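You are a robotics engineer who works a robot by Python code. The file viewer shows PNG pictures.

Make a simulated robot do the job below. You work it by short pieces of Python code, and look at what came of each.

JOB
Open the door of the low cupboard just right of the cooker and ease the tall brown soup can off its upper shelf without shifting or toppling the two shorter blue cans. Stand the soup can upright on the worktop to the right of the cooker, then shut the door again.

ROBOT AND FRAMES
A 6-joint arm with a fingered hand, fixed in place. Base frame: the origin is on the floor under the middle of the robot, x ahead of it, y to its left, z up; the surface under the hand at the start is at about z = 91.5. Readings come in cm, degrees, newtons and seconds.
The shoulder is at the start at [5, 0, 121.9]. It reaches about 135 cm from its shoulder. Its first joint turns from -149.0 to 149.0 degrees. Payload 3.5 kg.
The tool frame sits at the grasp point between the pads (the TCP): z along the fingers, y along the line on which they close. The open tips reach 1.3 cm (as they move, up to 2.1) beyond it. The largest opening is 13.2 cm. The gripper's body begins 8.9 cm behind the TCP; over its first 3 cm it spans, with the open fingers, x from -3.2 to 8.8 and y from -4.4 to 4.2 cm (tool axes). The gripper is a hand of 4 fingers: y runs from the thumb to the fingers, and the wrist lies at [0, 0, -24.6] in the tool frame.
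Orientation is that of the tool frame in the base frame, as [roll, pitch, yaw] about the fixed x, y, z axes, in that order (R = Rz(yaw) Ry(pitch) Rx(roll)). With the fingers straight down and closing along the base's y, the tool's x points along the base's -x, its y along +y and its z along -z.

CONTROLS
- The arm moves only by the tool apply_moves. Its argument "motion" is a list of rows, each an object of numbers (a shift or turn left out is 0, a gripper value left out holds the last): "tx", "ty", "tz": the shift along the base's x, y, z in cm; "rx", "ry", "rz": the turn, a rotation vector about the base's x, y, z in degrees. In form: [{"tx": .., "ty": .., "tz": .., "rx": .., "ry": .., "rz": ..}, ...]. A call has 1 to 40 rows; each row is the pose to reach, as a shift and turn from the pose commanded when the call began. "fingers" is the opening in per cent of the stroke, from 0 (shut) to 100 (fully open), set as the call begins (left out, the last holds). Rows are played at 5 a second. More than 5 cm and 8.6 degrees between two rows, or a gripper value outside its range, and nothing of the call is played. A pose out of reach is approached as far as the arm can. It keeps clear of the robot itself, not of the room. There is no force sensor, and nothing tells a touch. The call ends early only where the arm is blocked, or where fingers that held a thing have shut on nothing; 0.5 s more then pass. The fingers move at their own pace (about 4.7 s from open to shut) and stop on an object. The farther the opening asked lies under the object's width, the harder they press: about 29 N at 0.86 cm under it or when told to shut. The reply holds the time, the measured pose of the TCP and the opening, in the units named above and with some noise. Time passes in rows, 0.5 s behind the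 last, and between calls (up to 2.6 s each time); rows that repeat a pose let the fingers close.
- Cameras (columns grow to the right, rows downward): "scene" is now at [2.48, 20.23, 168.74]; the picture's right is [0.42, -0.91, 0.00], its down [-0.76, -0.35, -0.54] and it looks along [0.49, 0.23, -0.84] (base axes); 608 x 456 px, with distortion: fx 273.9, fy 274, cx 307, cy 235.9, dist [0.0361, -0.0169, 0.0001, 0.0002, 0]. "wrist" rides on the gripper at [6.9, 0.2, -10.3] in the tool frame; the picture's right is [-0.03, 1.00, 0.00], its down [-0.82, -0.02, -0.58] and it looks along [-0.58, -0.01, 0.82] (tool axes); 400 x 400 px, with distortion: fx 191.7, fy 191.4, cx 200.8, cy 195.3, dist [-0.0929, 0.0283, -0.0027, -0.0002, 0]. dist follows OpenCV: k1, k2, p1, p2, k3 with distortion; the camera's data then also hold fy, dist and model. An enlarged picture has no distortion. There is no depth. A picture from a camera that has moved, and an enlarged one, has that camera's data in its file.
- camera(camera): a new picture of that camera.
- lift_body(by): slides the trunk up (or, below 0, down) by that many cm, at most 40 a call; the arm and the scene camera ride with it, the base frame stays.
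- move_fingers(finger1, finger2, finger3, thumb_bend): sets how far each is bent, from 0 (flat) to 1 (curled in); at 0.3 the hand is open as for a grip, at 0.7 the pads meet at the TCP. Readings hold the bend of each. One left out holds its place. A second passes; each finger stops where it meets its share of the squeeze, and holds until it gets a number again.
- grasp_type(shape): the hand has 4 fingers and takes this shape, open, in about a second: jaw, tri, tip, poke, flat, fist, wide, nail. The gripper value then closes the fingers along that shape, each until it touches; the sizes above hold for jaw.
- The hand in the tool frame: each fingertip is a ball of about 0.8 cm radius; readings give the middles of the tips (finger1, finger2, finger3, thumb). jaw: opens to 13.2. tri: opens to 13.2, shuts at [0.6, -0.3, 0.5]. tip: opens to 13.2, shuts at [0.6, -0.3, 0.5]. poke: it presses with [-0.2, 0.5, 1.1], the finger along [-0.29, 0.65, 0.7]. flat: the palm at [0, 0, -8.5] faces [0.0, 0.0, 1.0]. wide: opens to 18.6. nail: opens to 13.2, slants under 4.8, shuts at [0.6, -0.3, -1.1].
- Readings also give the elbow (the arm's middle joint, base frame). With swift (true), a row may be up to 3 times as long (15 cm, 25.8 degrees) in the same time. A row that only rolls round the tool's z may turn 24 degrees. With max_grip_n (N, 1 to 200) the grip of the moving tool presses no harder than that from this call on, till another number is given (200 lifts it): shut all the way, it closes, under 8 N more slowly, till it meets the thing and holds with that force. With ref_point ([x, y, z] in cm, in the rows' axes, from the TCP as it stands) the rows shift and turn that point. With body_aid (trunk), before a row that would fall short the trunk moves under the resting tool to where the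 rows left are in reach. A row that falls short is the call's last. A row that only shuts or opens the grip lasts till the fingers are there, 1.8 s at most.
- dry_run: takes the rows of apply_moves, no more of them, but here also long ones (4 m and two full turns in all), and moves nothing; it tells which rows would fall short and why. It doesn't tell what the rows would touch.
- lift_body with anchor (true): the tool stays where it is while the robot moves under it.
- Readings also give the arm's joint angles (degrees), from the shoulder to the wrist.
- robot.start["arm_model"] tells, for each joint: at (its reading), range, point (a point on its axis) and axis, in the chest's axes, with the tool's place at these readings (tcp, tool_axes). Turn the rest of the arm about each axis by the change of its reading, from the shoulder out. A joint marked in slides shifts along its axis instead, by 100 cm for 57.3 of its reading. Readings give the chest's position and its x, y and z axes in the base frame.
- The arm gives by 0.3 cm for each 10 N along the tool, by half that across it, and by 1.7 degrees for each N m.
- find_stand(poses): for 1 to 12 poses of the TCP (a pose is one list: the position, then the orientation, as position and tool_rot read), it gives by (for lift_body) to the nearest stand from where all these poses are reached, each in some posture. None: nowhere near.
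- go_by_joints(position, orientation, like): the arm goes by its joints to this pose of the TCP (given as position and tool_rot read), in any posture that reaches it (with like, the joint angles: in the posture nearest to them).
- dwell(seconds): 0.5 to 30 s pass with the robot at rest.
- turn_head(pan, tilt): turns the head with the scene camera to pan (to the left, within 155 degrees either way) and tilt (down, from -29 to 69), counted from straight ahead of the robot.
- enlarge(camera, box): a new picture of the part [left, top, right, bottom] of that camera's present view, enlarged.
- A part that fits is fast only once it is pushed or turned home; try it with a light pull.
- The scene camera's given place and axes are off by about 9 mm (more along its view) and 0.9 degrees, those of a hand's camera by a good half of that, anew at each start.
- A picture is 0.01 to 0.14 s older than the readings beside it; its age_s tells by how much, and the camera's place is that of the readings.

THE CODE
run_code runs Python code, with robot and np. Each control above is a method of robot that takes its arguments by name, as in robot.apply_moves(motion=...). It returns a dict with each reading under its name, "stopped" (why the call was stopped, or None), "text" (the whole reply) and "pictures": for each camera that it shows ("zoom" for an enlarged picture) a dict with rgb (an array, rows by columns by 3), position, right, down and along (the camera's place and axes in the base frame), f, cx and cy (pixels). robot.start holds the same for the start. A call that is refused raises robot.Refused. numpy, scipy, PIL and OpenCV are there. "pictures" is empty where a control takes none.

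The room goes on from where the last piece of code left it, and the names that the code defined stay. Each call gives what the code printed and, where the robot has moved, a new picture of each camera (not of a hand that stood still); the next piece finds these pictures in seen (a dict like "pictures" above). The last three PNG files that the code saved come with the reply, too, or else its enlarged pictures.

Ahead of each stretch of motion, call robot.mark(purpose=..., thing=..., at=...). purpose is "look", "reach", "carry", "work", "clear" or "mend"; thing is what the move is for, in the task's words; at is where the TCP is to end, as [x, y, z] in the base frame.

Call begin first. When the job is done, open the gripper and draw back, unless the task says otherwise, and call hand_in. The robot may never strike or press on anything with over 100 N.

Request:
begin()

```text
The code runs in /workdir/runs/start0.
t: 0.0
position: [93.43, 24.31, 97.26]
tool_rot: [179.9, -0.1, 180.0]
grip_width: 13.17
shape: jaw
bend: [0.3, 0.3, 0.3, 0.3]
fingertips: [[1.74, 7.42, 0.46], [-1.87, 7.41, 0.47], [-1.75, -7.41, 0.5], [1.8, -7.41, 0.46]]
joint angles: [-15.3, 0.0, 10.9, 14.0, 0.0, -90.0, -74.7]
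elbow: [83.54, 21.7, 121.93]
trunk travel left (down, up): [-88.4, 8.6]
chest position: [-0.06, 0.06, 121.87]
chest axes: [[1.0, 0.0, 0.0], [0.0, 1.0, 0.0], [0.0, 0.0, 1.0]]
head pan, tilt: [24.8, 57.0]
at 0 s; pictures: scene, wrist
```

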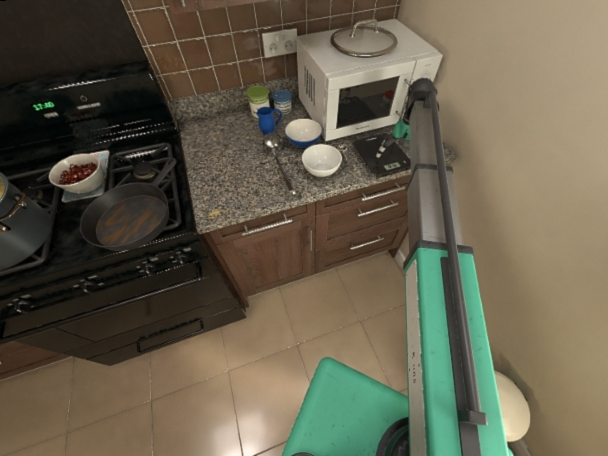

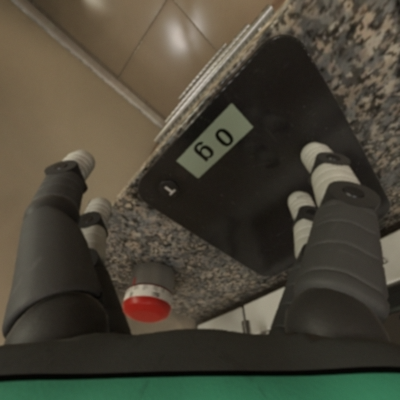

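```python
import json
print(robot.start.keys())
print(robot.start['arm_model'])
for k,v in robot.start['pictures'].items():
    print(k,{a:b for a,b in v.items() if a!='rgb'})
print(robot.start['text'])
r=robot.enlarge(camera='scene',box=[170,150,420,330])
print(r['text'])
print({a:b for a,b in r['pictures']['zoom'].items() if a!='rgb'}, r['pictures']['zoom']['rgb'].shape)
```

```text
dict_keys(['stopped', 'text', 't', 'position', 'tool_rot', 'grip_width', 'shape', 'bend', 'fingertips', 'joint angles', 'elbow', 'trunk travel left (down, up)', 'chest position', 'chest axes', 'head pan, tilt', 'pictures', 'arm_model'])
{'at': [-15.33, 0.01, 10.94, 14.0, -0.01, -90.0, -74.67], 'range': [[-147.0, 147.0], [0.0, 0.0], [0.0, 18.0], [0.0, 18.0], [-164.0, 164.0], [-115.0, 115.0], [-172.0, 172.0]], 'point': [[5.0, 0.0, -11.0], [5.0, 0.0, 0.0], [58.13, 14.57, 0.0], [83.62, 21.56, 0.0], [83.62, 21.56, 0.0], [93.27, 24.2, 0.0], [93.27, 24.2, -6.5]], 'axis': [[0.0, 0.0, -1.0], [0.0, 0.0, 0.0], [0.9644, 0.2644, 0.0], [0.9644, 0.2644, 0.0], [0.9644, 0.2644, 0.0], [0.2644, -0.9644, 0.0001], [0.0, -0.0001, -1.0]], 'slides': [False, False, True, True, False, False, False], 'tcp': [93.27, 24.2, -24.63], 'tool_axes': [[-1.0, -0.0001, 0.0], [-0.0001, 1.0, -0.0001], [0.0, -0.0001, -1.0]]}
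scene {'position': array([  2.48,  20.23, 168.74]), 'right': array([ 0.4199, -0.9076,  0.    ]), 'down': array([-0.7616, -0.3523, -0.5439]), 'along': array([ 0.4937,  0.2284, -0.8391]), 'f': 273.9, 'cx': 307.0, 'cy': 235.9, 'fy': 274.0, 'dist': array([ 0.0361, -0.0169,  0.0001,  0.0002,  0.    ]), 'model': 'radial', 'age_s': 0.031}
wrist {'position': array([ 86.24,  24.34, 107.62]), 'right': array([ 2.570e-02,  9.997e-01, -3.000e-04]), 'down': array([ 0.8165, -0.0208,  0.577 ]), 'along': array([ 0.5768, -0.0151, -0.8167]), 'f': 191.7, 'cx': 200.8, 'cy': 195.3, 'fy': 191.4, 'dist': array([-0.0929,  0.0283, -0.0027, -0.0002,  0.    ]), 'model': 'radial', 'age_s': 0.03}
t: 0.0
position: [93.43, 24.31, 97.26]
tool_rot: [179.9, -0.1, 180.0]
grip_width: 13.17
shape: jaw
bend: [0.3, 0.3, 0.3, 0.3]
fingertips: [[1.74, 7.42, 0.46], [-1.87, 7.41, 0.47], [-1.75, -7.41, 0.5], [1.8, -7.41, 0.46]]
joint angles: [-15.3, 0.0, 10.9, 14.0, 0.0, -90.0, -74.7]
elbow: [83.54, 21.7, 121.93]
trunk travel left (down, up): [-88.4, 8.6]
chest position: [-0.06, 0.06, 121.87]
chest axes: [[1.0, 0.0, 0.0], [0.0, 1.0, 0.0], [0.0, 0.0, 1.0]]
head pan, tilt: [24.8, 57.0]
2.45 times; it has an f, cx and cy of its own
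{'position': array([  2.48,  20.23, 168.74]), 'right': array([ 0.4199, -0.9076,  0.    ]), 'down': array([-0.7616, -0.3523, -0.5439]), 'along': array([ 0.4937,  0.2284, -0.8391]), 'f': 670.7, 'cx': 332.8, 'cy': 217.2, 'age_s': 0.031} (454, 608, 3)
at 0 s; pictures: 002_zoom.png
```

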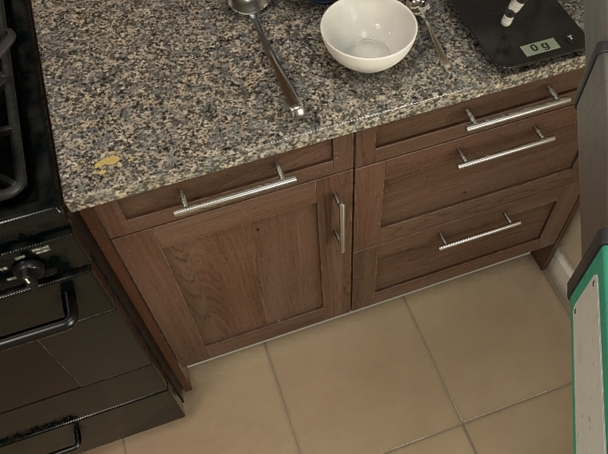

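```python
import cv2
from PIL import Image
from scipy.spatial.transform import Rotation as Rot
np.set_printoptions(precision=2,suppress=True,linewidth=150)
def ray(p,u,v):
    f=p['f'];fy=p.get('fy',f)
    if 'dist' in p:
        K=np.array([[f,0,p['cx']],[0,fy,p['cy']],[0,0,1.]])
        x,y=cv2.undistortPointsIter(np.array([[[u,v]]],float),K,np.array(p['dist']),None,None,(3,50,1e-8))[0,0]
    else: x,y=(u-p['cx'])/f,(v-p['cy'])/fy
    d=np.array(p['along'])+x*np.array(p['right'])+y*np.array(p['down'])
    return np.array(p['position'],float),d/np.linalg.norm(d)
def onz(p,u,v,z):
    o,d=ray(p,u,v);return o+d*(z-o[2])/d[2]
def onplane(p,u,v,p0,n):
    o,d=ray(p,u,v);return o+d*np.dot(np.array(p0)-o,n)/np.dot(d,n)
def proj(p,P):
    P=np.atleast_2d(np.array(P,float))-np.array(p['position'])
    c=np.stack([P@p['right'],P@p['down'],P@p['along']],1)
    K=np.array([[p['f'],0,p['cx']],[0,p.get('fy',p['f']),p['cy']],[0,0,1.]])
    return cv2.projectPoints(c,np.zeros(3),np.zeros(3),K,np.array(p.get('dist',np.zeros(5))))[0][:,0]
def tri(rays):
    A=np.zeros((3,3));b=np.zeros(3)
    for o,d in rays:
        M=np.eye(3)-np.outer(d,d);A+=M;b+=M@o
    X=np.linalg.solve(A,b)
    return X,[float(np.linalg.norm(np.cross(X-o,d))) for o,d in rays]
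Z0=r['pictures']['zoom']
S0=robot.start['pictures']['scene'];W0=robot.start['pictures']['wrist']
for uv in [(65,200),(300,131),(584,55),(35,0)]:
    print('top',uv,onz(Z0,*uv,91.5))
for uv in [(190,389),(185,416),(543,269),(265,342),(404,295),(462,423),(298,453)]:
    print('floor',uv,onz(Z0,*uv,0))
Z1=robot.enlarge(camera='scene',box=[260,190,360,290])['pictures']['zoom']
Z2=robot.enlarge(camera='scene',box=[180,210,290,320])['pictures']['zoom']
Z3=robot.enlarge(camera='scene',box=[160,70,360,240])['pictures']['zoom']
```

```text
top (65, 200) [34.83 76.38 91.5 ]
top (300, 131) [59.82 52.17 91.5 ]
top (584, 55) [93.65 17.36 91.5 ]
top (35, 0) [ 67.01 107.08  91.5 ]
floor (190, 389) [38.56 77.38  0.  ]
floor (185, 416) [32.07 74.88  0.  ]
floor (543, 269) [110.97   4.29   0.  ]
floor (265, 342) [58.03 65.92  0.  ]
floor (404, 295) [86.63 37.28  0.  ]
floor (462, 423) [59.66 11.08  0.  ]
floor (298, 453) [35.92 45.06  0.  ]
at 0 s; pictures: 003_zoom.png, 004_zoom.png, 005_zoom.png
```

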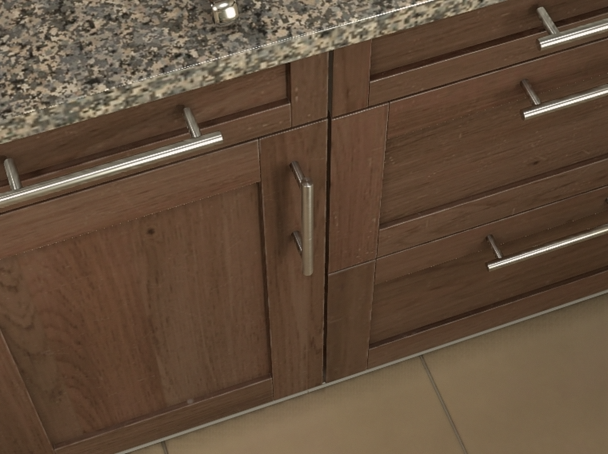

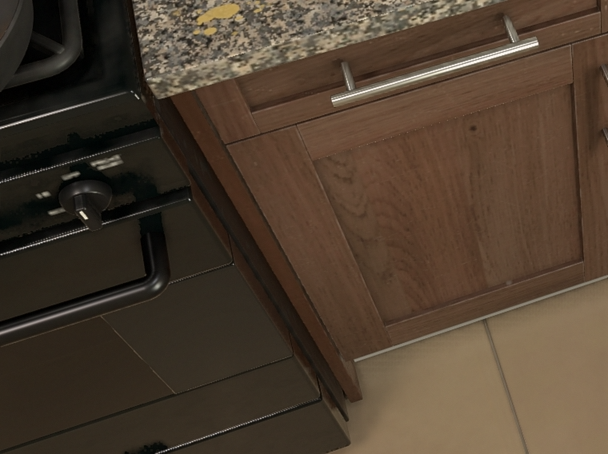

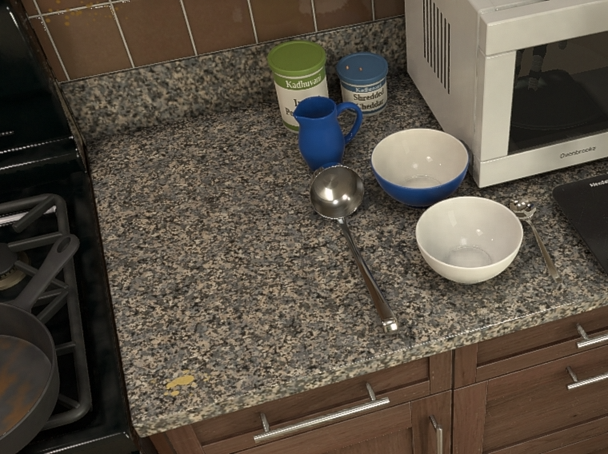

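```python
s2=np.sqrt(.5)
A=np.array([s2,-s2,0]);D=np.array([s2,s2,0]);UP=np.array([0,0,1.])
def k(P): P=np.array(P,float);return np.array([P@A,P@D,P[2]])
def b(q): return q[0]*A+q[1]*D+q[2]*UP
def ond(p,u,v,d): return k(onplane(p,u,v,D*d,D))
for nm,p,uv,d in [('door TR',Z1,(327,120),81.5),('door BR',Z1,(323,383),81.5),('door TL',Z2,(228,145),81.5),('door BL',Z2,(340,360),81.5),('post up',Z1,(295,166),81.5),('post lo',Z1,(296,235),81.5),('bar top',Z1,(307,183),78),('bar bot',Z1,(308,274),78),('drawer bar R',Z1,(221,138),78),('drawer post',Z1,(187,110),81.5)]:
    print(nm,ond(p,*uv,d))
for z in (15,25,35): print('base corner',k(onz(S0,327,357,z)),onz(S0,327,357,z))
for m in ([{'tz':-30}],[{'tz':5}],[{'tx':-35,'ty':-8},{'tx':-35,'ty':-8,'tz':-50}]):
    print(robot.dry_run(motion=m))
```

```text
door TR [15.17 81.5  74.58]
door BR [16.15 81.5  15.71]
door TL [-26.77  81.5   74.86]
door BL [-27.09  81.5   17.04]
post up [11.97 81.5  68.59]
post lo [12.13 81.5  55.67]
bar top [11.89 78.   70.51]
bar bot [12.21 78.   53.  ]
drawer bar R [ 3.81 78.   81.56]
drawer post [ 1.88 81.5  82.11]
base corner [ 5.79 36.   15.  ] [29.55 21.36 15.  ]
base corner [ 4.6 34.7 25. ] [27.78 21.29 25.  ]
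base corner [ 3.4 33.4 35. ] [26.02 21.21 35.  ]
{'stopped': None, 'text': "would fall short: row 1 (row 1: the arm can't take that pose from this posture; short by 29.9 cm and 0.0 degrees; the last pose is in reach with the trunk moved by -30.0 cm; with body_aid the robot looks for a place from which the rows are in reach)\nfingertips at the last pose, as now bent (base frame): [[91.5, 31.6, 66.8], [95.1, 31.6, 66.8], [95.1, 16.8, 66.8], [91.5, 16.8, 66.8]]", 'would fall short': "row 1 (row 1: the arm can't take that pose from this posture; short by 29.9 cm and 0.0 degrees; the last pose is in reach with the trunk moved by -30.0 cm; with body_aid the robot looks for a place from which the rows are in reach)", 'fingertips at the last pose, as now bent (base frame)': [[91.5, 31.6, 66.8], [95.1, 31.6, 66.8], [95.1, 16.8, 66.8], [91.5, 16.8, 66.8]], 'pictures': {}}
{'stopped': None, 'text': "would fall short: row 1 (row 1: the arm can't take that pose from this posture; short by 5.1 cm and 0.0 degrees; the last pose is in reach with the trunk moved by 5.0 cm; with body_aid the robot looks for a place from which the rows are in reach)\nfingertips at the last pose, as now bent (base frame): [[91.5, 31.6, 101.8], [95.1, 31.6, 101.8], [95.1, 16.8, 101.8], [91.5, 16.8, 101.8]]", 'would fall short': "row 1 (row 1: the arm can't take that pose from this posture; short by 5.1 cm and 0.0 degrees; the last pose is in reach with the trunk moved by 5.0 cm; with body_aid the robot looks for a place from which the rows are in reach)", 'fingertips at the last pose, as now bent (base frame)': [[91.5, 31.6, 101.8], [95.1, 31.6, 101.8], [95.1, 16.8, 101.8], [91.5, 16.8, 101.8]], 'pictures': {}}
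{'stopped': None, 'text': 'would fall short: row 2 (row 2: joint 2 at its end (1 is at the shoulder); short by 50.1 cm and 0.0 degrees; the last pose is in reach with the trunk moved by -50.0 cm; with body_aid the robot looks for a place from which the rows are in reach)\nfingertips at the last pose, as now bent (base frame): [[56.5, 23.6, 46.8], [60.1, 23.6, 46.8], [60.1, 8.8, 46.8], [56.5, 8.8, 46.8]]', 'would fall short': 'row 2 (row 2: joint 2 at its end (1 is at the shoulder); short by 50.1 cm and 0.0 degrees; the last pose is in reach with the trunk moved by -50.0 cm; with body_aid the robot looks for a place from which the rows are in reach)', 'fingertips at the last pose, as now bent (base frame)': [[56.5, 23.6, 46.8], [60.1, 23.6, 46.8], [60.1, 8.8, 46.8], [56.5, 8.8, 46.8]], 'pictures': {}}
at 0 s; pictures: scene, wrist
```

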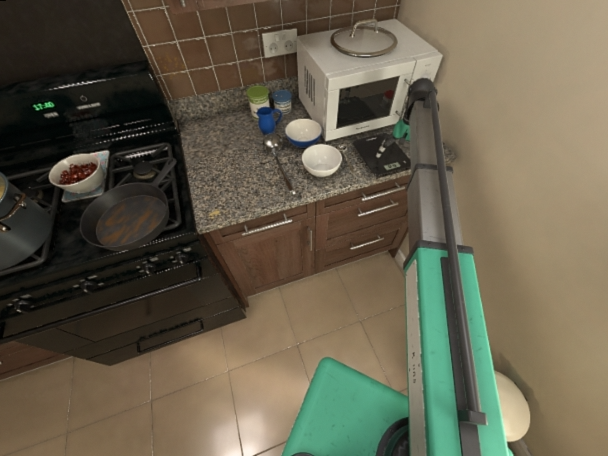

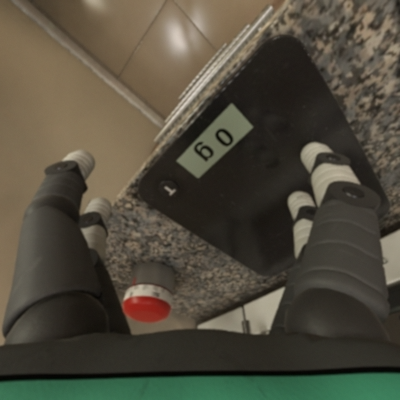

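```python
for uv in [(115,203),(160,137),(280,8)]: print('edge wrist',k(onz(W0,*uv,91.5)))
print('microwave corner',k(onz(Z3,478,187,93)),'bowl',k(onz(Z3,469,231,98)),'ladle end',k(onz(Z3,390,330,92)),'ladle',k(onz(Z3,337,190,94)),'stain',k(onz(Z3,180,383,91.5)))
SH=np.array([5.,0,0]);LH=24.63;R0=91.527-24.94*100/57.3
print('R0',R0)
def fk(yaw,r,q5,q6,q7,zc):
    Rm=Rot.from_euler('z',yaw,degrees=True)*Rot.from_euler('x',q5,degrees=True)*Rot.from_euler('y',-q6,degrees=True)*Rot.from_euler('x',q7,degrees=True)*Rot.from_matrix(np.array([[0,0,1],[1,0,0],[0,1,0.]]))
    w=SH+r*np.array([np.cos(np.radians(yaw)),np.sin(np.radians(yaw)),0])+UP*zc
    return w+Rm.apply([0,0,LH]),Rm
def qof(rd):
    j=rd['joint angles'];return np.array([-j[0],R0+(j[2]+j[3])*100/57.3,j[4],j[5],j[6],rd['chest position'][2]])
def pose(rd): return np.array(rd['position']),Rot.from_euler('xyz',rd['tool_rot'],degrees=True)
def rows(poses,cur):
    out=[]
    for P,Rm in poses:
        t=P-cur[0];rv=(Rm*cur[1].inv()).as_rotvec(degrees=True)
        out.append(dict(tx=float(t[0]),ty=float(t[1]),tz=float(t[2]),rx=float(rv[0]),ry=float(rv[1]),rz=float(rv[2])))
    return out
def steps(poses,cur):
    ps=[cur]+list(poses)
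    return max(np.linalg.norm(q[0]-p[0]) for p,q in zip(ps,ps[1:])),max(np.degrees((q[1]*p[1].inv()).magnitude()) for p,q in zip(ps,ps[1:]))
def hq(a,d,psi,z,off=0):
    # level hand, camera up, heading psi to the right of the cupboard's normal; point (a,d) lies at tool z=off
    u=np.sin(np.radians(psi))*A+np.cos(np.radians(psi))*D
    w=b([a,d,0])-u*(LH+off)-SH
    yaw=np.degrees(np.arctan2(w[1],w[0]))
    return np.array([yaw,np.linalg.norm(w),90,yaw-45+psi,0,z])
def sm(t): t=np.clip(t,0,1);return t*t*(3-2*t)
q0=np.array([15.33,91.527,0,-90,-74.67,121.87]);print(fk(*q0)[0],fk(*q0)[1].as_euler('xyz',degrees=True))
q1=hq(12,78,35,121.87,7.6);print(q1,k(fk(*q1)[0]))
N=32;path=[]
for i in range(1,N+1):
    t=i/N
    tw=np.clip((t-0.08)/0.92,0,1);w=0.6*tw+0.4*sm(tw)
    s=np.array([sm((t-.1)/.9),sm(t/0.5),w,w,w,0])
    q=q0+(q1-q0)*s;path.append(fk(*q))
    if i%2==0: print(q,k(path[-1][0]))
cur=fk(*q0)
print(steps(path,cur))
print(robot.dry_run(motion=rows(path,cur))['text'])
```

```text
edge wrist [59.17 80.02 91.5 ]
edge wrist [50.01 79.3  91.5 ]
edge wrist [38.03 79.67 91.5 ]
microwave corner [ 28.12 104.56  93.  ] bowl [20.68 90.39 98.  ] ladle end [ 5.93 81.98 92.  ] ladle [  6.85 110.25  94.  ] stain [-22.76  83.19  91.5 ]
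R0 48.001694589877836
[93.27 24.2  97.24] [180.   0. 180.]
[ 56.78  49.1   90.    46.78   0.   121.87] [  7.64  71.77 121.87]
[ 15.33  89.7    0.   -90.   -74.67 121.87] [47.94 81.48 97.24]
[ 15.42  84.9    2.89 -85.61 -72.27 121.87] [45.29 79.62 97.34]
[ 16.43  78.1    7.67 -78.34 -68.31 121.87] [40.44 78.04 97.96]
[ 18.4   70.31  13.21 -69.92 -63.71 121.87] [34.08 76.33 99.35]
[ 21.17  62.52  19.38 -60.54 -58.59 121.87] [ 27.18  74.68 101.64]
[ 24.57  55.73  26.05 -50.42 -53.06 121.87] [ 20.65  73.37 104.82]
[ 28.44  50.92  33.07 -39.75 -47.24 121.87] [ 15.2   72.95 108.67]
[ 32.61  49.1   40.31 -28.74 -41.23 121.87] [ 11.22  74.23 112.84]
[ 36.92  49.1   47.64 -17.6  -35.14 121.87] [  8.29  76.16 116.85]
[ 41.19  49.1   54.92  -6.53 -29.1  121.87] [  6.14  77.09 120.26]
[ 45.26  49.1   62.02   4.25 -23.22 121.87] [  4.82  77.2  122.73]
[ 48.96  49.1   68.8   14.55 -17.59 121.87] [  4.25  76.7  124.11]
[ 52.13  49.1   75.12  24.16 -12.35 121.87] [  4.32  75.76 124.46]
[ 54.6   49.1   80.85  32.87  -7.59 121.87] [  4.91  74.54 124.  ]
[ 56.21  49.1   85.86  40.48  -3.44 121.87] [  6.    73.17 123.03]
[ 56.78  49.1   90.    46.78   0.   121.87] [  7.64  71.77 121.87]
(np.float64(3.766770545585483), np.float64(7.689465267418062))
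every row is in reach
fingertips at the last pose, as now bent (base frame): [[57.9, 38.1, 123.7], [57.9, 38.1, 120.1], [55.4, 52.7, 120.1], [55.4, 52.7, 123.7]]
at 0 s; pictures: scene, wrist
```

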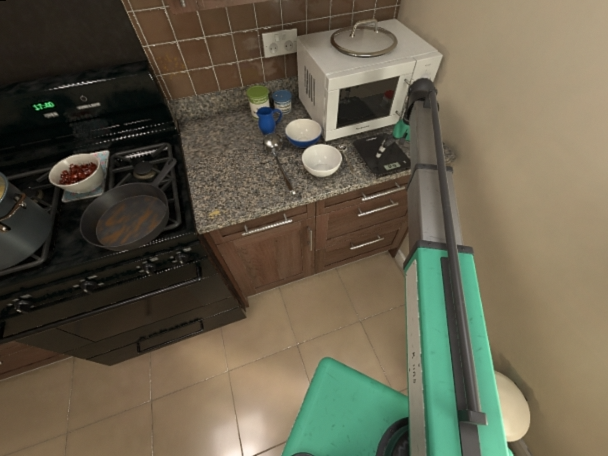

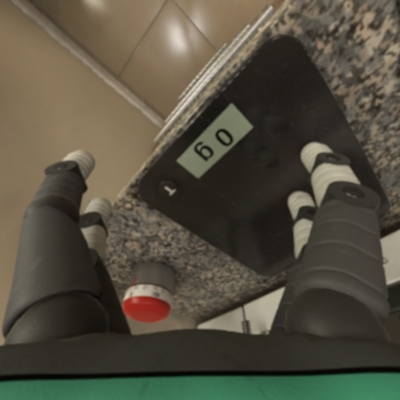

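```python
def show(rd):
    print('stopped:',rd['stopped'],'| t',rd['t'],'| k',k(rd['position']),'rot',rd['tool_rot'],'| grip',rd['grip_width'],rd['bend'],'| q',qof(rd),'tips',rd['fingertips'])
robot.mark(purpose='reach',thing='cupboard door handle',at=[float(x) for x in b([12,78.5,62])])
rd=robot.apply_moves(motion=rows(path,cur),fingers=33)
show(rd);qc=q1.copy()
P1=rd['pictures'];rd1=rd
print(rd['text'])
```

```text
stopped: None | t 7.5 | k [  7.49  71.82 121.9 ] rot [-127.8, -89.5, -42.1] | grip 4.46 [0.57, 0.57, 0.57, 0.56] | q [ 56.8   49.22  90.3   46.7    0.1  121.89] tips [[1.78, 3.03, 0.57], [-1.86, 2.96, 0.43], [-1.74, -2.91, 0.48], [1.8, -3.01, 0.48]]
t: 7.5
position: [56.08, 45.49, 121.9]
tool_rot: [-127.8, -89.5, -42.1]
grip_width: 4.46
shape: jaw
bend: [0.57, 0.57, 0.57, 0.56]
fingertips: [[1.78, 3.03, 0.57], [-1.86, 2.96, 0.43], [-1.74, -2.91, 0.48], [1.8, -3.01, 0.48]]
joint angles: [-56.8, 0.0, 0.2, 0.5, 90.3, 46.7, 0.1]
elbow: [26.53, 32.6, 121.62]
joints allow a turn about the tool's z of: [170.0, -170.0]
trunk travel left (down, up): [-88.4, 8.6]
chest position: [-0.06, 0.06, 121.89]
chest axes: [[1.0, 0.0, 0.0], [0.0, 1.0, 0.0], [0.0, 0.0, 1.0]]
head pan, tilt: [24.8, 57.0]
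at 8 s; pictures: scene, wrist
```

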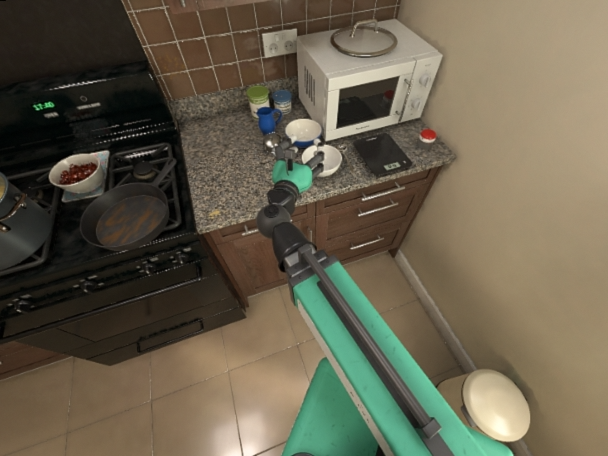

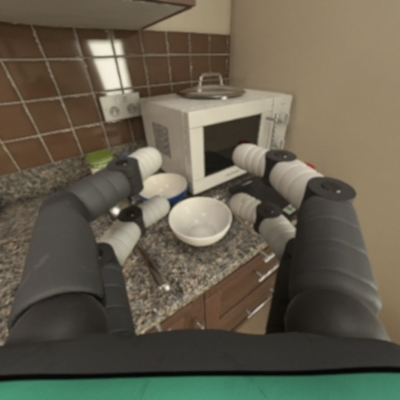

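```python
S1=seen['scene'];W1=seen['wrist']
for z in (30,45,65): print(onz(S1,497,403,z))
ZA=robot.enlarge(camera='scene',box=[160,60,460,285])['pictures']['zoom']
robot.mark(purpose='look',thing='room behind the arm',at=rd['position'])
rd=robot.turn_head(pan=-90,tilt=62);show(rd)
```

```text
[ 41.04 -51.3   30.  ]
[ 36.87 -43.57  45.  ]
[ 31.32 -33.26  65.  ]
stopped: None | t 9.8 | k [  7.49  71.82 121.9 ] rot [-130.8, -89.6, -39.1] | grip 4.46 [0.57, 0.57, 0.57, 0.56] | q [ 56.8   49.22  90.3   46.7    0.   121.89] tips [[1.78, 3.03, 0.57], [-1.86, 2.96, 0.43], [-1.74, -2.91, 0.48], [1.8, -3.01, 0.48]]
at 10 s; pictures: scene, wrist, 014_zoom.png
```

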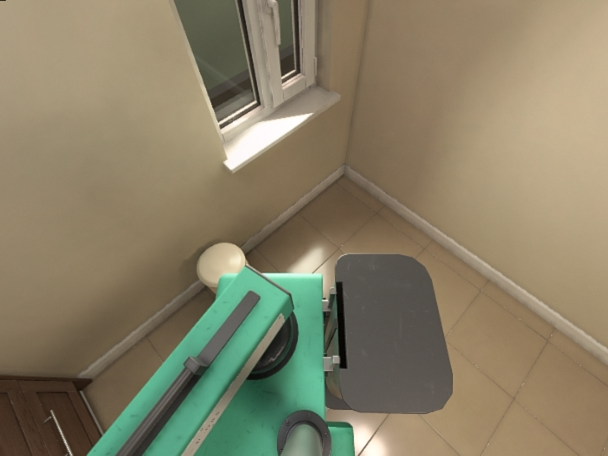

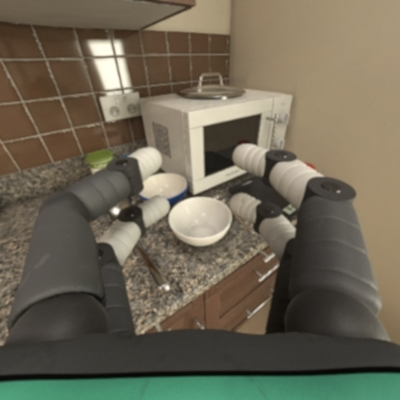

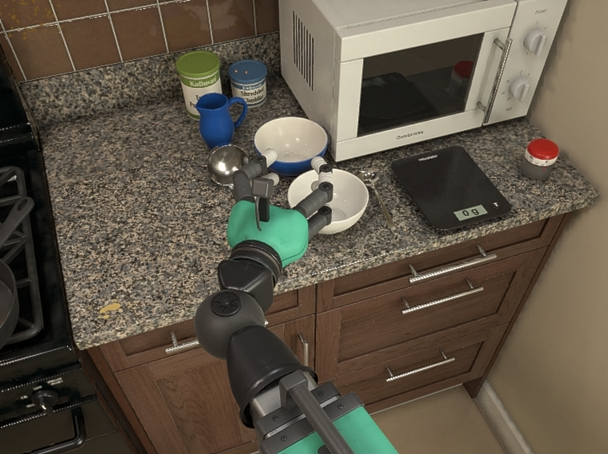

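```python
S2=seen['scene'];print({a:v for a,v in S2.items() if a!='rgb'})
for z in (105,108,111): print('mast',onz(S2,304,437,z),onz(S2,277,437,z),onz(S2,323,274,z),onz(S2,220,274,z))
print('arm top',onz(S2,246,266,127),onz(S2,291,295,127))
robot.mark(purpose='look',thing='cupboard door',at=rd['position'])
rd=robot.turn_head(pan=43,tilt=42);show(rd)
cur=fk(*qc)
pp=[fk(y,*qc[1:]) for y in range(60,125,3)]
print(list(range(60,125,3)))
print(robot.dry_run(motion=rows(pp,cur))['text'])
```

```text
{'position': array([ -4.48,   9.98, 168.12]), 'right': array([-1., -0.,  0.]), 'down': array([-0.  ,  0.88, -0.47]), 'along': array([ 0.  , -0.47, -0.88]), 'f': 273.9, 'cx': 307.0, 'cy': 235.9, 'fy': 274.0, 'dist': array([ 0.04, -0.02,  0.  ,  0.  ,  0.  ]), 'model': 'radial', 'age_s': 0.047}
mast [ -3.94  18.82 105.  ] [  1.08  18.83 105.  ] [ -8.3  -13.01 105.  ] [ 16.63 -12.97 105.  ]
mast [ -3.97  18.4  108.  ] [  0.81  18.41 108.  ] [ -8.12 -11.91 108.  ] [ 15.63 -11.88 108.  ]
mast [ -3.99  17.98 111.  ] [  0.55  17.99 111.  ] [ -7.94 -10.82 111.  ] [ 14.63 -10.79 111.  ]
arm top [  5.34  -6.32 127.  ] [ -2.01  -1.62 127.  ]
stopped: None | t 12.4 | k [  7.5   71.83 121.9 ] rot [-130.8, -89.6, -39.1] | grip 4.46 [0.57, 0.57, 0.57, 0.56] | q [ 56.8   49.22  90.3   46.7    0.   121.89] tips [[1.78, 3.03, 0.57], [-1.86, 2.96, 0.43], [-1.74, -2.91, 0.48], [1.8, -3.01, 0.48]]
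[60, 63, 66, 69, 72, 75, 78, 81, 84, 87, 90, 93, 96, 99, 102, 105, 108, 111, 114, 117, 120, 123]
would fall short: row 15, 16, 17, 18, 19, 20, 21, 22 (row 15: the arm would meet the robot's body; short by 2.4 cm and 2.0 degrees; no clear posture reaches the last pose from here; with body_aid the robot looks for a place from which the rows are in reach)
fingertips at the last pose, as now bent (base frame): [[-12.8, 64.9, 123.7], [-12.8, 64.9, 120.1], [-18.7, 66.3, 120.1], [-18.7, 66.3, 123.7]]
at 12 s; pictures: scene, wrist
```

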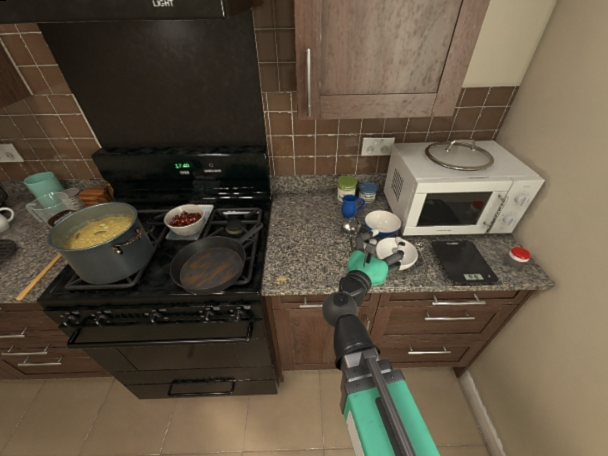

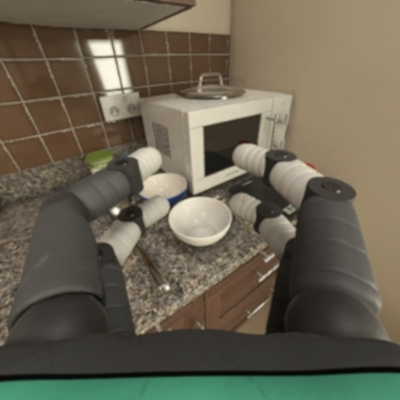

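```python
S3=seen['scene']
ZB=robot.enlarge(camera='scene',box=[250,200,450,380])['pictures']['zoom']
Image.fromarray(ZB['rgb']).save('ZB.png')
rd3=rd
robot.mark(purpose='reach',thing='cupboard door handle',at=[float(x) for x in b([12,78.5,62])])
rd=robot.lift_body(by=-40);show(rd);rd4=rd
ZC=robot.enlarge(camera='scene',box=[250,170,450,350])['pictures']['zoom']
Image.fromarray(ZC['rgb']).save('ZC.png')
WC=robot.enlarge(camera='wrist',box=[60,60,340,340])['pictures']['zoom']
Image.fromarray(WC['rgb']).save('WC.png')
```

```text
stopped: None | t 17.3 | k [ 7.69 71.71 81.91] rot [-137.8, -89.5, -31.9] | grip 4.46 [0.57, 0.57, 0.57, 0.56] | q [56.8  49.22 90.4  46.7   0.   81.99] tips [[1.78, 3.03, 0.57], [-1.86, 2.96, 0.43], [-1.74, -2.91, 0.48], [1.8, -3.01, 0.48]]
at 17 s; pictures: scene, wrist, ZB.png, ZC.png, WC.png
```

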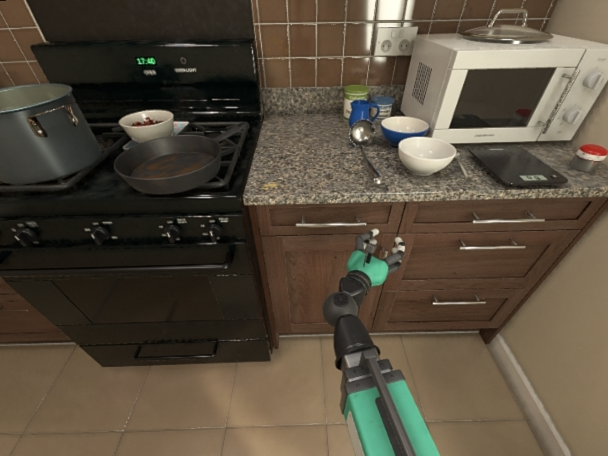

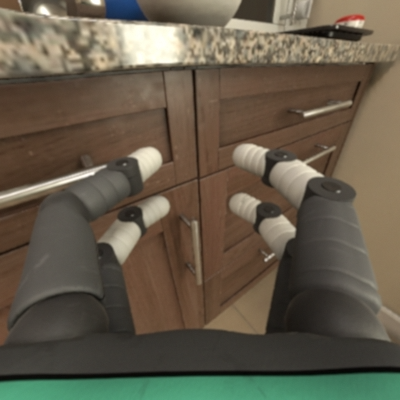

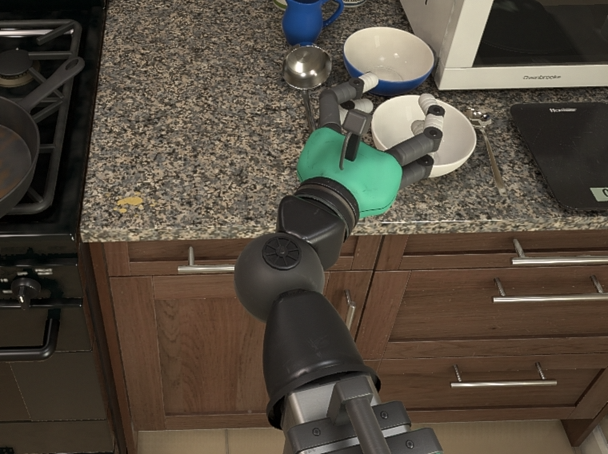

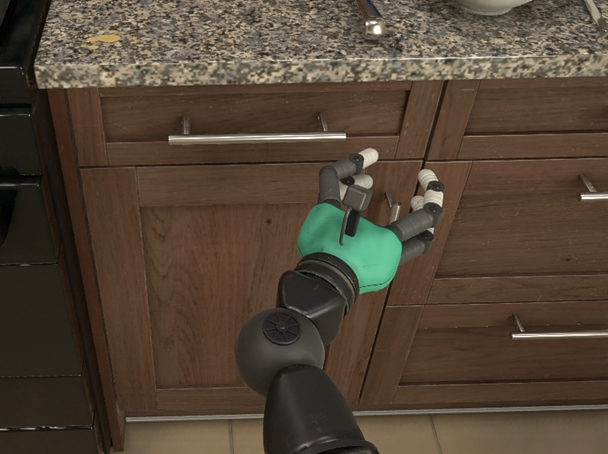

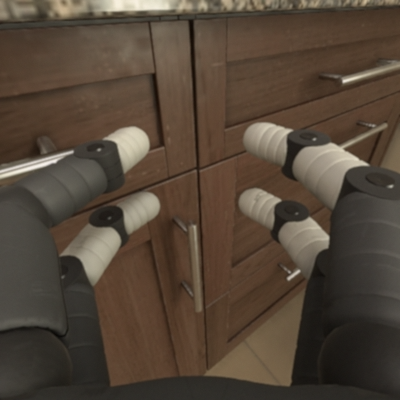

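```python
def T(*obs):
    X,e=tri([ray(p,*uv) for p,uv in obs]);return k(X),np.array(e)
print('bar top',T((Z1,(307,183)),(WC,(193,226)),(ZC,(397,205)),(ZB,(353,306))))
print('bar bot',T((Z1,(308,273)),(WC,(199,310))))
print('post up',T((Z1,(295,166)),(WC,(177,221)),(ZC,(388,194))))
print('post lo',T((Z1,(296,235)),(WC,(183,284))))
print('door TR',T((Z1,(327,120)),(WC,(196,170)),(ZC,(422,161))))
print('door TL',T((Z2,(228,145)),(ZC,(80,167)),(ZB,(109,276))))
S4=seen['scene'];W4=seen['wrist']
rd=robot.lift_body(by=-20);show(rd);rd5=rd
ZD=robot.enlarge(camera='scene',box=[230,130,430,310])['pictures']['zoom']
Image.fromarray(ZD['rgb']).save('ZD.png')
WD=robot.enlarge(camera='wrist',box=[90,20,310,240])['pictures']['zoom']
Image.fromarray(WD['rgb']).resize((800,800),Image.LANCZOS).save('WD.png')
```

```text
bar top (array([11.72, 77.74, 71.16]), array([0.13, 1.33, 0.53, 0.8 ]))
bar bot (array([15.97, 86.95, 37.91]), array([0.77, 0.77]))
post up (array([11.35, 80.91, 69.99]), array([0.41, 0.99, 0.61]))
post lo (array([10.84, 80.22, 59.74]), array([1.05, 1.05]))
door TR (array([14.77, 81.68, 74.82]), array([0.46, 1.1 , 0.67]))
door TL (array([-26.82,  82.11,  74.01]), array([0.08, 0.11, 0.2 ]))
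stopped: None | t 20.1 | k [ 7.66 71.68 61.79] rot [-113.8, -89.8, -56.2] | grip 4.46 [0.57, 0.57, 0.57, 0.56] | q [56.8  49.05 90.2  46.7   0.1  61.87] tips [[1.78, 3.03, 0.57], [-1.86, 2.96, 0.43], [-1.74, -2.91, 0.48], [1.8, -3.01, 0.48]]
at 20 s; pictures: scene, wrist, ZD.png, WD.png
```

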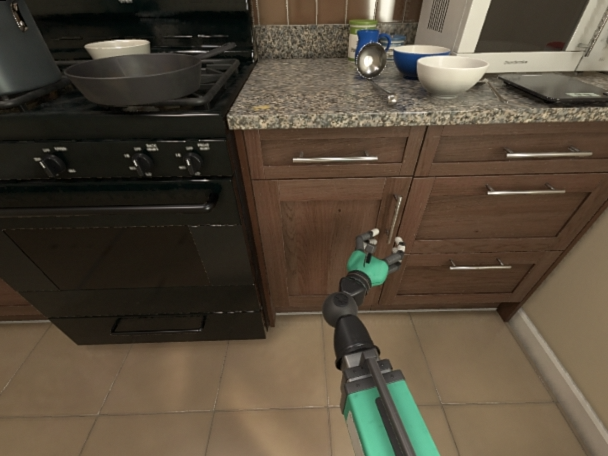

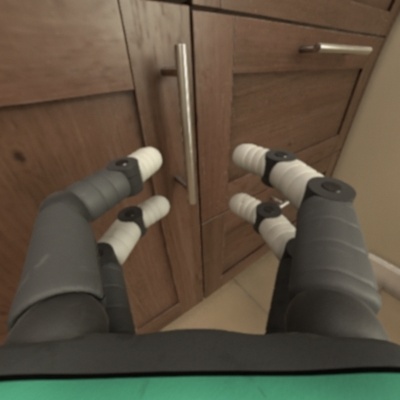

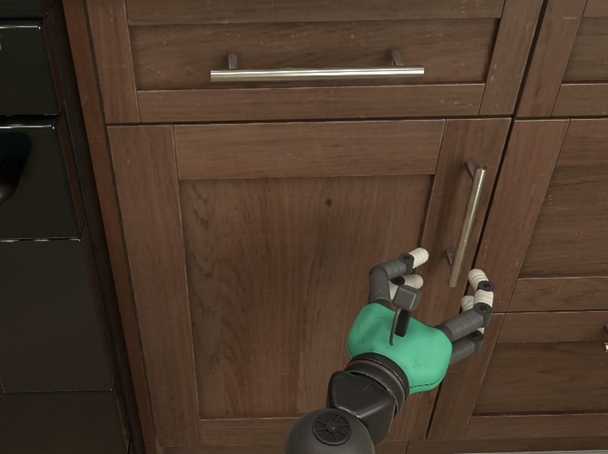

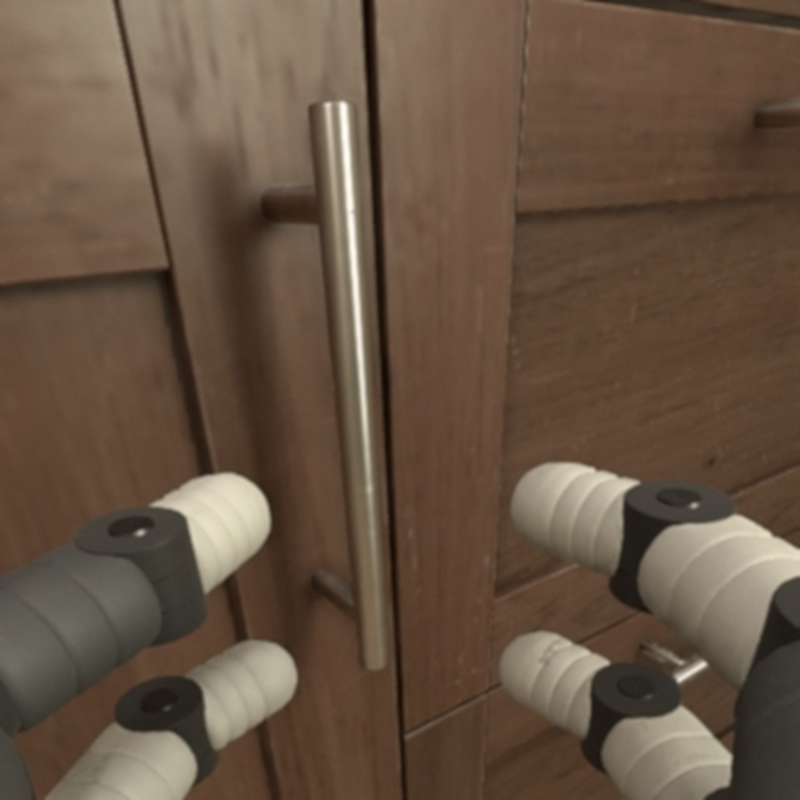

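```python
from scipy.optimize import least_squares
S5=seen['scene'];W5=seen['wrist']
def tips(rd):
    P,Rm=pose(rd);return P+Rm.apply(rd['fingertips'])
print(proj(WD,tips(rd5))*2,proj(ZD,tips(rd5)))
def cal(p,e):
    M=np.stack([p['right'],p['down'],p['along']],1)
    M2=M@Rot.from_rotvec(e[3:],degrees=True).as_matrix()
    q=dict(p);q['position']=np.array(p['position'])+M@e[:3];q['right'],q['down'],q['along']=M2.T
    return q
h=lambda u,v:((u-.5)/2,(v-.5)/2)
pts={
'bartop':[('s',Z1,(307,183)),('w',WC,(193,226)),('s',ZC,(397,205)),('s',ZB,(353,306)),('s',ZD,(482,168)),('w',WD,h(331,104))],
'barbot':[('s',Z1,(308,272)),('w',WC,(199,310)),('s',ZD,(453,285)),('w',WD,h(374,664))],
'postup':[('s',Z1,(295,166)),('w',WC,(177,221)),('s',ZC,(388,194)),('s',ZD,(469,164)),('w',WD,h(272,205))],
'postlo':[('s',Z1,(296,235)),('w',WC,(183,284)),('s',ZD,(448,253)),('w',WD,h(321,578))],
'TR':[('s',Z1,(327,120)),('w',WC,(196,170)),('s',ZC,(422,161)),('s',ZD,(511,118)),('s',ZB,(373,271))],
'TL':[('s',Z2,(228,145)),('s',ZC,(80,167)),('s',ZB,(109,276)),('s',ZD,(107,126))],
'panelTR':[('s',Z1,(261,182)),('s',ZD,(435,174)),('w',WD,h(169,268))],
'panelTL':[('s',Z2,(313,160)),('s',ZD,(179,180)),('s',ZC,(140,206)),('s',ZB,(153,299))],
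'drbarR':[('s',Z1,(221,137)),('s',ZD,(424,71)),('s',ZC,(346,135.5))],
'drbarL':[('s',Z2,(333,102)),('s',ZD,(211,76)),('s',ZC,(169,139.5)),('s',ZB,(178,269))],
'dr2panelTL':[('w',WD,h(517,211)),('s',ZD,(549,175))],
'dr2BL':[('s',Z1,(329,275)),('w',WD,h(406,736)),('w',WC,(206,307))],
'dr2postL':[('s',Z1,(525,84)),('w',WD,h(762,115)),('s',ZC,(583,179)),('s',ZB,(497,281))],
}
known=[('w',WD,h(*uv),t) for uv,t in zip([(556,505),(538,668),(261,677),(227,517)],tips(rd5))]+[('s',ZD,uv,t) for uv,t in zip([(476,277),(468,303),(415,281),(421,255)],tips(rd5))]
names=list(pts)
X0=np.concatenate([np.zeros(12)]+[tri([ray(p,*uv) for c,p,uv in pts[n]])[0] for n in names])
def res(x):
    E={'s':x[:6],'w':x[6:12]};o=[x[:3]/.6,x[3:6]/.6,x[6:9]/.35,x[9:12]/.35]
    def rr(c,p,uv,X):
        dist=np.linalg.norm(X-p['position'])
        sg=np.hypot(1.2,p['f']*0.06/dist)
        return (proj(cal(p,E[c]),X)[0]-uv)/sg
    for i,n in enumerate(names):
        for c,p,uv in pts[n]: o.append(rr(c,p,uv,x[12+3*i:15+3*i]))
    for c,p,uv,t in known: o.append(rr(c,p,uv,t))
    return np.concatenate(o)
sol=least_squares(res,X0,loss='soft_l1')
ES,EW=sol.x[:6],sol.x[6:12];print(ES,EW,np.abs(sol.fun).max(),np.std(sol.fun))
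for i,n in enumerate(names): print(n,k(sol.x[12+3*i:15+3*i]))
```

```text
[[573.99 519.48]
 [550.45 680.49]
 [274.44 680.24]
 [241.65 528.64]] [[475.79 265.21]
 [467.   291.31]
 [415.48 269.82]
 [420.15 244.71]]
[ 1.31 -0.54  0.84  0.49 -0.86 -0.  ] [0.17 0.26 0.03 0.26 0.52 0.84] 2.399587551104067 0.5553497832056518
bartop [12.21 80.07 70.05]
barbot [12.26 80.14 53.29]
postup [12.25 83.86 68.07]
postlo [12.16 83.65 55.55]
TR [15.64 83.99 73.74]
TL [-27.03  84.26  73.66]
panelTR [ 8.8  84.05 66.73]
panelTL [-20.05  84.39  66.52]
drbarR [ 4.32 80.11 81.19]
drbarL [-15.7   80.31  81.  ]
dr2panelTL [20.83 82.46 67.5 ]
dr2BL [16.26 84.1  44.14]
dr2postL [36.88 83.74 70.34]
at 20 s; pictures: none, as the robot has not moved
```

```python
def zoom(cam,box,name,sc=1):
    p=robot.enlarge(camera=cam,box=box)['pictures']['zoom']
    im=Image.fromarray(p['rgb'])
    if sc!=1: im=im.resize((im.width*sc,im.height*sc),Image.LANCZOS)
    im.save(name+'.png');return p
ZE=zoom('scene',[340,185,440,260],'ZE',2)
WE=zoom('wrist',[120,120,280,280],'WE',2)
Image.fromarray(WC['rgb']).resize((800,800),Image.LANCZOS).save('WC2.png')
for p in (WC,WD,WE,W5,ZD,ZE): print({a:np.round(v,4).tolist() for a,v in p.items() if a not in('rgb','model')})
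```

```text
{'position': [45.92, 43.39, 88.83], 'right': [0.1756, -0.984, -0.0306], 'down': [-0.5769, -0.0776, -0.8131], 'along': [0.7978, 0.1604, -0.5813], 'f': 252.6, 'cx': 201.0, 'cy': 191.1, 'age_s': 0.042}
{'position': [45.97, 43.41, 68.71], 'right': [0.1738, -0.9844, -0.0296], 'down': [-0.5743, -0.0769, -0.815], 'along': [0.7999, 0.1587, -0.5786], 'f': 324.6, 'cx': 201.2, 'cy': 319.4, 'age_s': 0.018}
{'position': [45.97, 43.41, 68.71], 'right': [0.1738, -0.9844, -0.0296], 'down': [-0.5743, -0.0769, -0.815], 'along': [0.7999, 0.1587, -0.5786], 'f': 462.3, 'cx': 201.9, 'cy': 186.8, 'age_s': 0.018}
{'position': [45.97, 43.41, 68.71], 'right': [0.1738, -0.9844, -0.0296], 'down': [-0.5743, -0.0769, -0.815], 'along': [0.7999, 0.1587, -0.5786], 'f': 191.7, 'cx': 200.8, 'cy': 195.3, 'fy': 191.4, 'dist': [-0.0929, 0.0283, -0.0027, -0.0002, 0.0], 'age_s': 0.018}
{'position': [2.31, 23.35, 111.01], 'right': [0.6821, -0.7312, 0.0], 'down': [-0.4885, -0.4557, -0.7441], 'along': [0.5441, 0.5076, -0.668], 'f': 694.6, 'cx': 246.4, 'cy': 266.9, 'age_s': 0.019}
{'position': [2.31, 23.35, 111.01], 'right': [0.6821, -0.7312, 0.0], 'down': [-0.4885, -0.4557, -0.7441], 'along': [0.5441, 0.5076, -0.668], 'f': 1662.5, 'cx': -196.6, 'cy': 308.0, 'age_s': 0.019}
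at 20 s; pictures: ZE.png, WE.png, WC2.png
```

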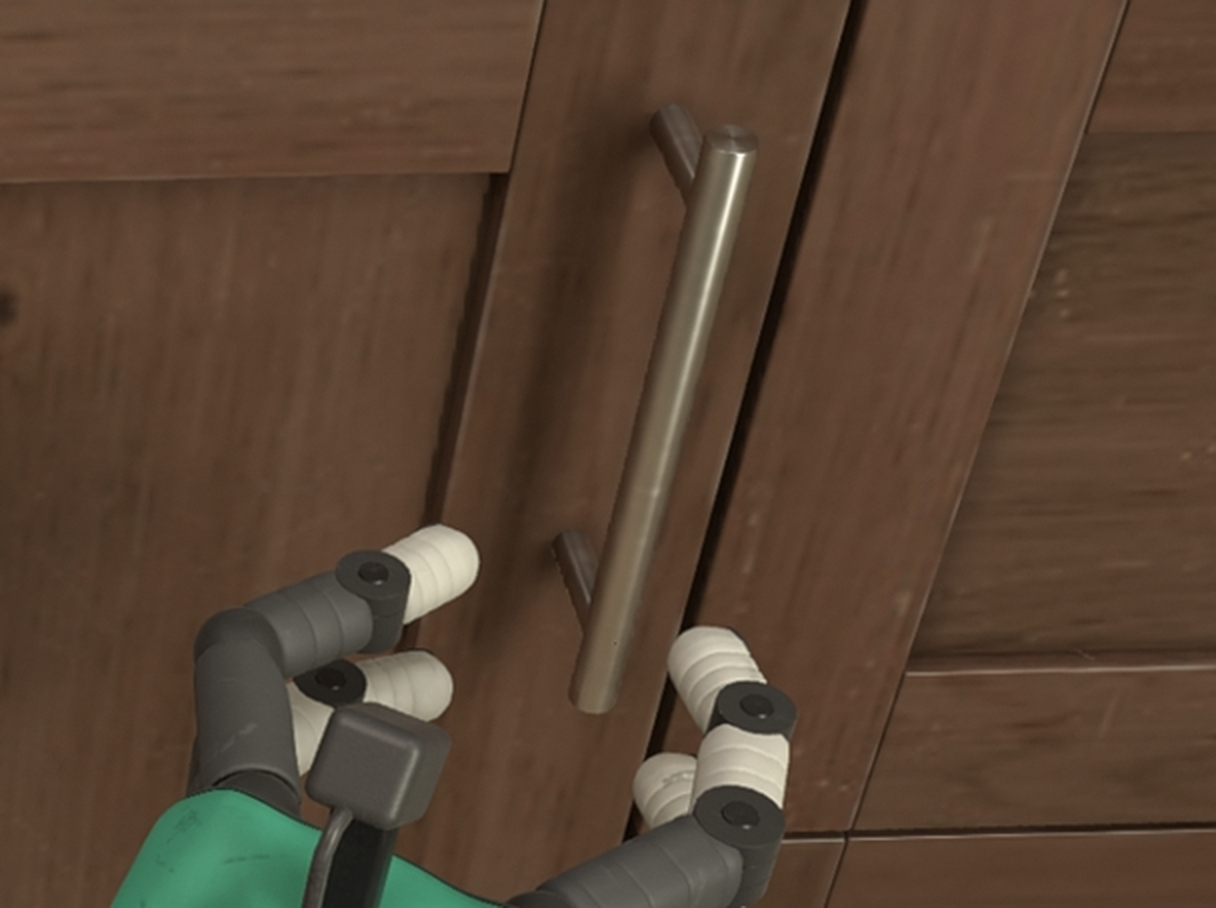

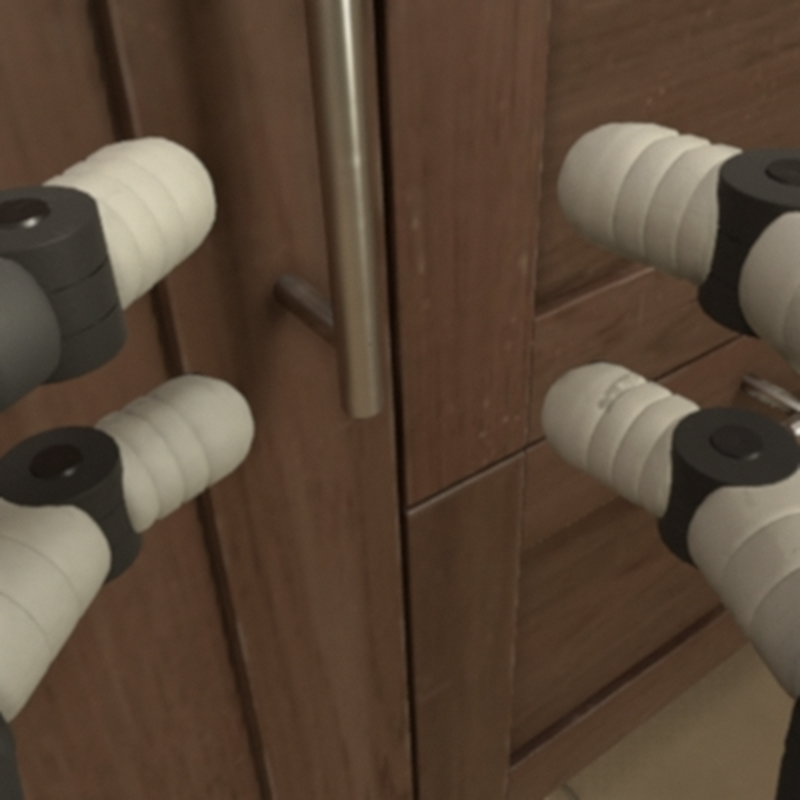

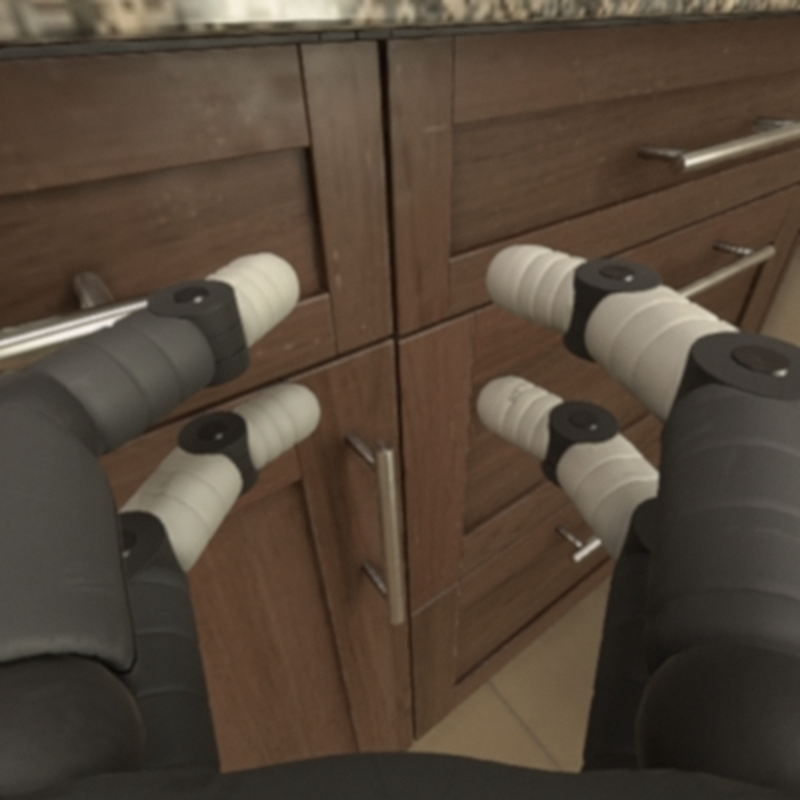

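```python
pts['bartop'].append(('s',ZE,h(731,140)))
pts['barbot'].append(('s',ZE,h(593,698)));pts['barbot'].append(('w',WE,h(363,408)))
pts['postup'].append(('s',ZE,h(670,121)))
pts['postlo'].append(('s',ZE,h(569,546)))
pts['panelTR']+= [('s',ZE,h(510,171)),('w',WC,h(301,478))]
pts['dr2panelTL']=[('w',WD,h(517,211)),('s',ZE,h(1087,132))]
pts['dr2panelBL']=[('w',WE,h(534,319)),('s',ZE,h(906,674)),('w',WC,h(464,537)),('s',Z1,(379,229))]
pts['dr2x']=[('w',WE,h(526,449)),('s',ZE,h(849,834)),('w',WC,h(460,581)),('s',Z1,(376,259))]
pts['dr1panelBR']=[('w',WC,h(329,293)),('s',Z1,(290,102)),('s',ZD,(484,85))]
pts['ladle']=[('s',Z1,(224,13)),('s',ZC,(374,29))]
known=[('w',WE,h(*uv),t) for uv,t in zip([(621,184),(595,416),(202,428),(153,200)],tips(rd5))]+[('s',ZE,h(*uv),t) for uv,t in zip([(705,663),(669,788),(418,685),(443,561)],tips(rd5))]
names=list(pts)
X0=np.concatenate([np.zeros(12)]+[tri([ray(p,*uv) for c,p,uv in pts[n]])[0] for n in names])
sol=least_squares(res,X0,loss='soft_l1')
ES,EW=sol.x[:6],sol.x[6:12];print(ES,EW,np.abs(sol.fun).max(),np.std(sol.fun))
for i,n in enumerate(names): print(n,k(sol.x[12+3*i:15+3*i]))
cs=lambda p:cal(p,ES)
cw=lambda p:cal(p,EW)
for uv in [(115,203),(160,137),(280,8)]: print('edge wrist',k(onz(cw(W0),*uv,91.5)))
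for uv in [(35,66),(600,55)]: print('edge scene',k(onz(cs(ZC),*uv,91.5)))
print('floor',k(onz(cs(Z0),190,389,0)),k(onz(cs(Z0),543,269,0)),k(onz(cs(ZC),122,450,0)))
print('stain',T((cs(Z2),(204,31)),(cs(ZC),(90,47)),(cs(ZB),(122,210))))
```

```text
[ 1.33 -0.45  0.82  0.56 -0.86  0.02] [0.22 0.28 0.01 0.34 0.4  0.69] 2.2131376945353227 0.558528263931808
bartop [12.23 80.14 70.09]
barbot [12.3  80.23 53.3 ]
postup [12.28 83.94 68.11]
postlo [12.19 83.75 55.48]
TR [15.71 84.08 73.7 ]
TL [-27.02  84.35  73.63]
panelTR [ 8.82 84.16 66.75]
panelTL [-20.03  84.5   66.47]
drbarR [ 4.37 80.18 81.15]
drbarL [-15.68  80.38  80.97]
dr2panelTL [22.26 84.12 67.5 ]
dr2BL [16.33 84.22 44.07]
dr2postL [36.89 83.79 70.39]
dr2panelBL [22.42 84.4  50.16]
dr2x [22.19 84.2  44.19]
dr1panelBR [12.16 84.49 77.51]
ladle [ 6.29 83.23 93.11]
edge wrist [58.95 80.33 91.5 ]
edge wrist [49.85 79.67 91.5 ]
edge wrist [37.76 80.13 91.5 ]
edge scene [-29.08  79.98  91.5 ]
edge scene [29.39 79.75 91.5 ]
floor [-27.95  84.71   0.  ] [74.84 84.68  0.  ] [-27.77  84.6    0.  ]
stain (array([-23.72,  83.62,  91.43]), array([0.2 , 0.05, 0.24]))
at 20 s; pictures: none, as the robot has not moved
```

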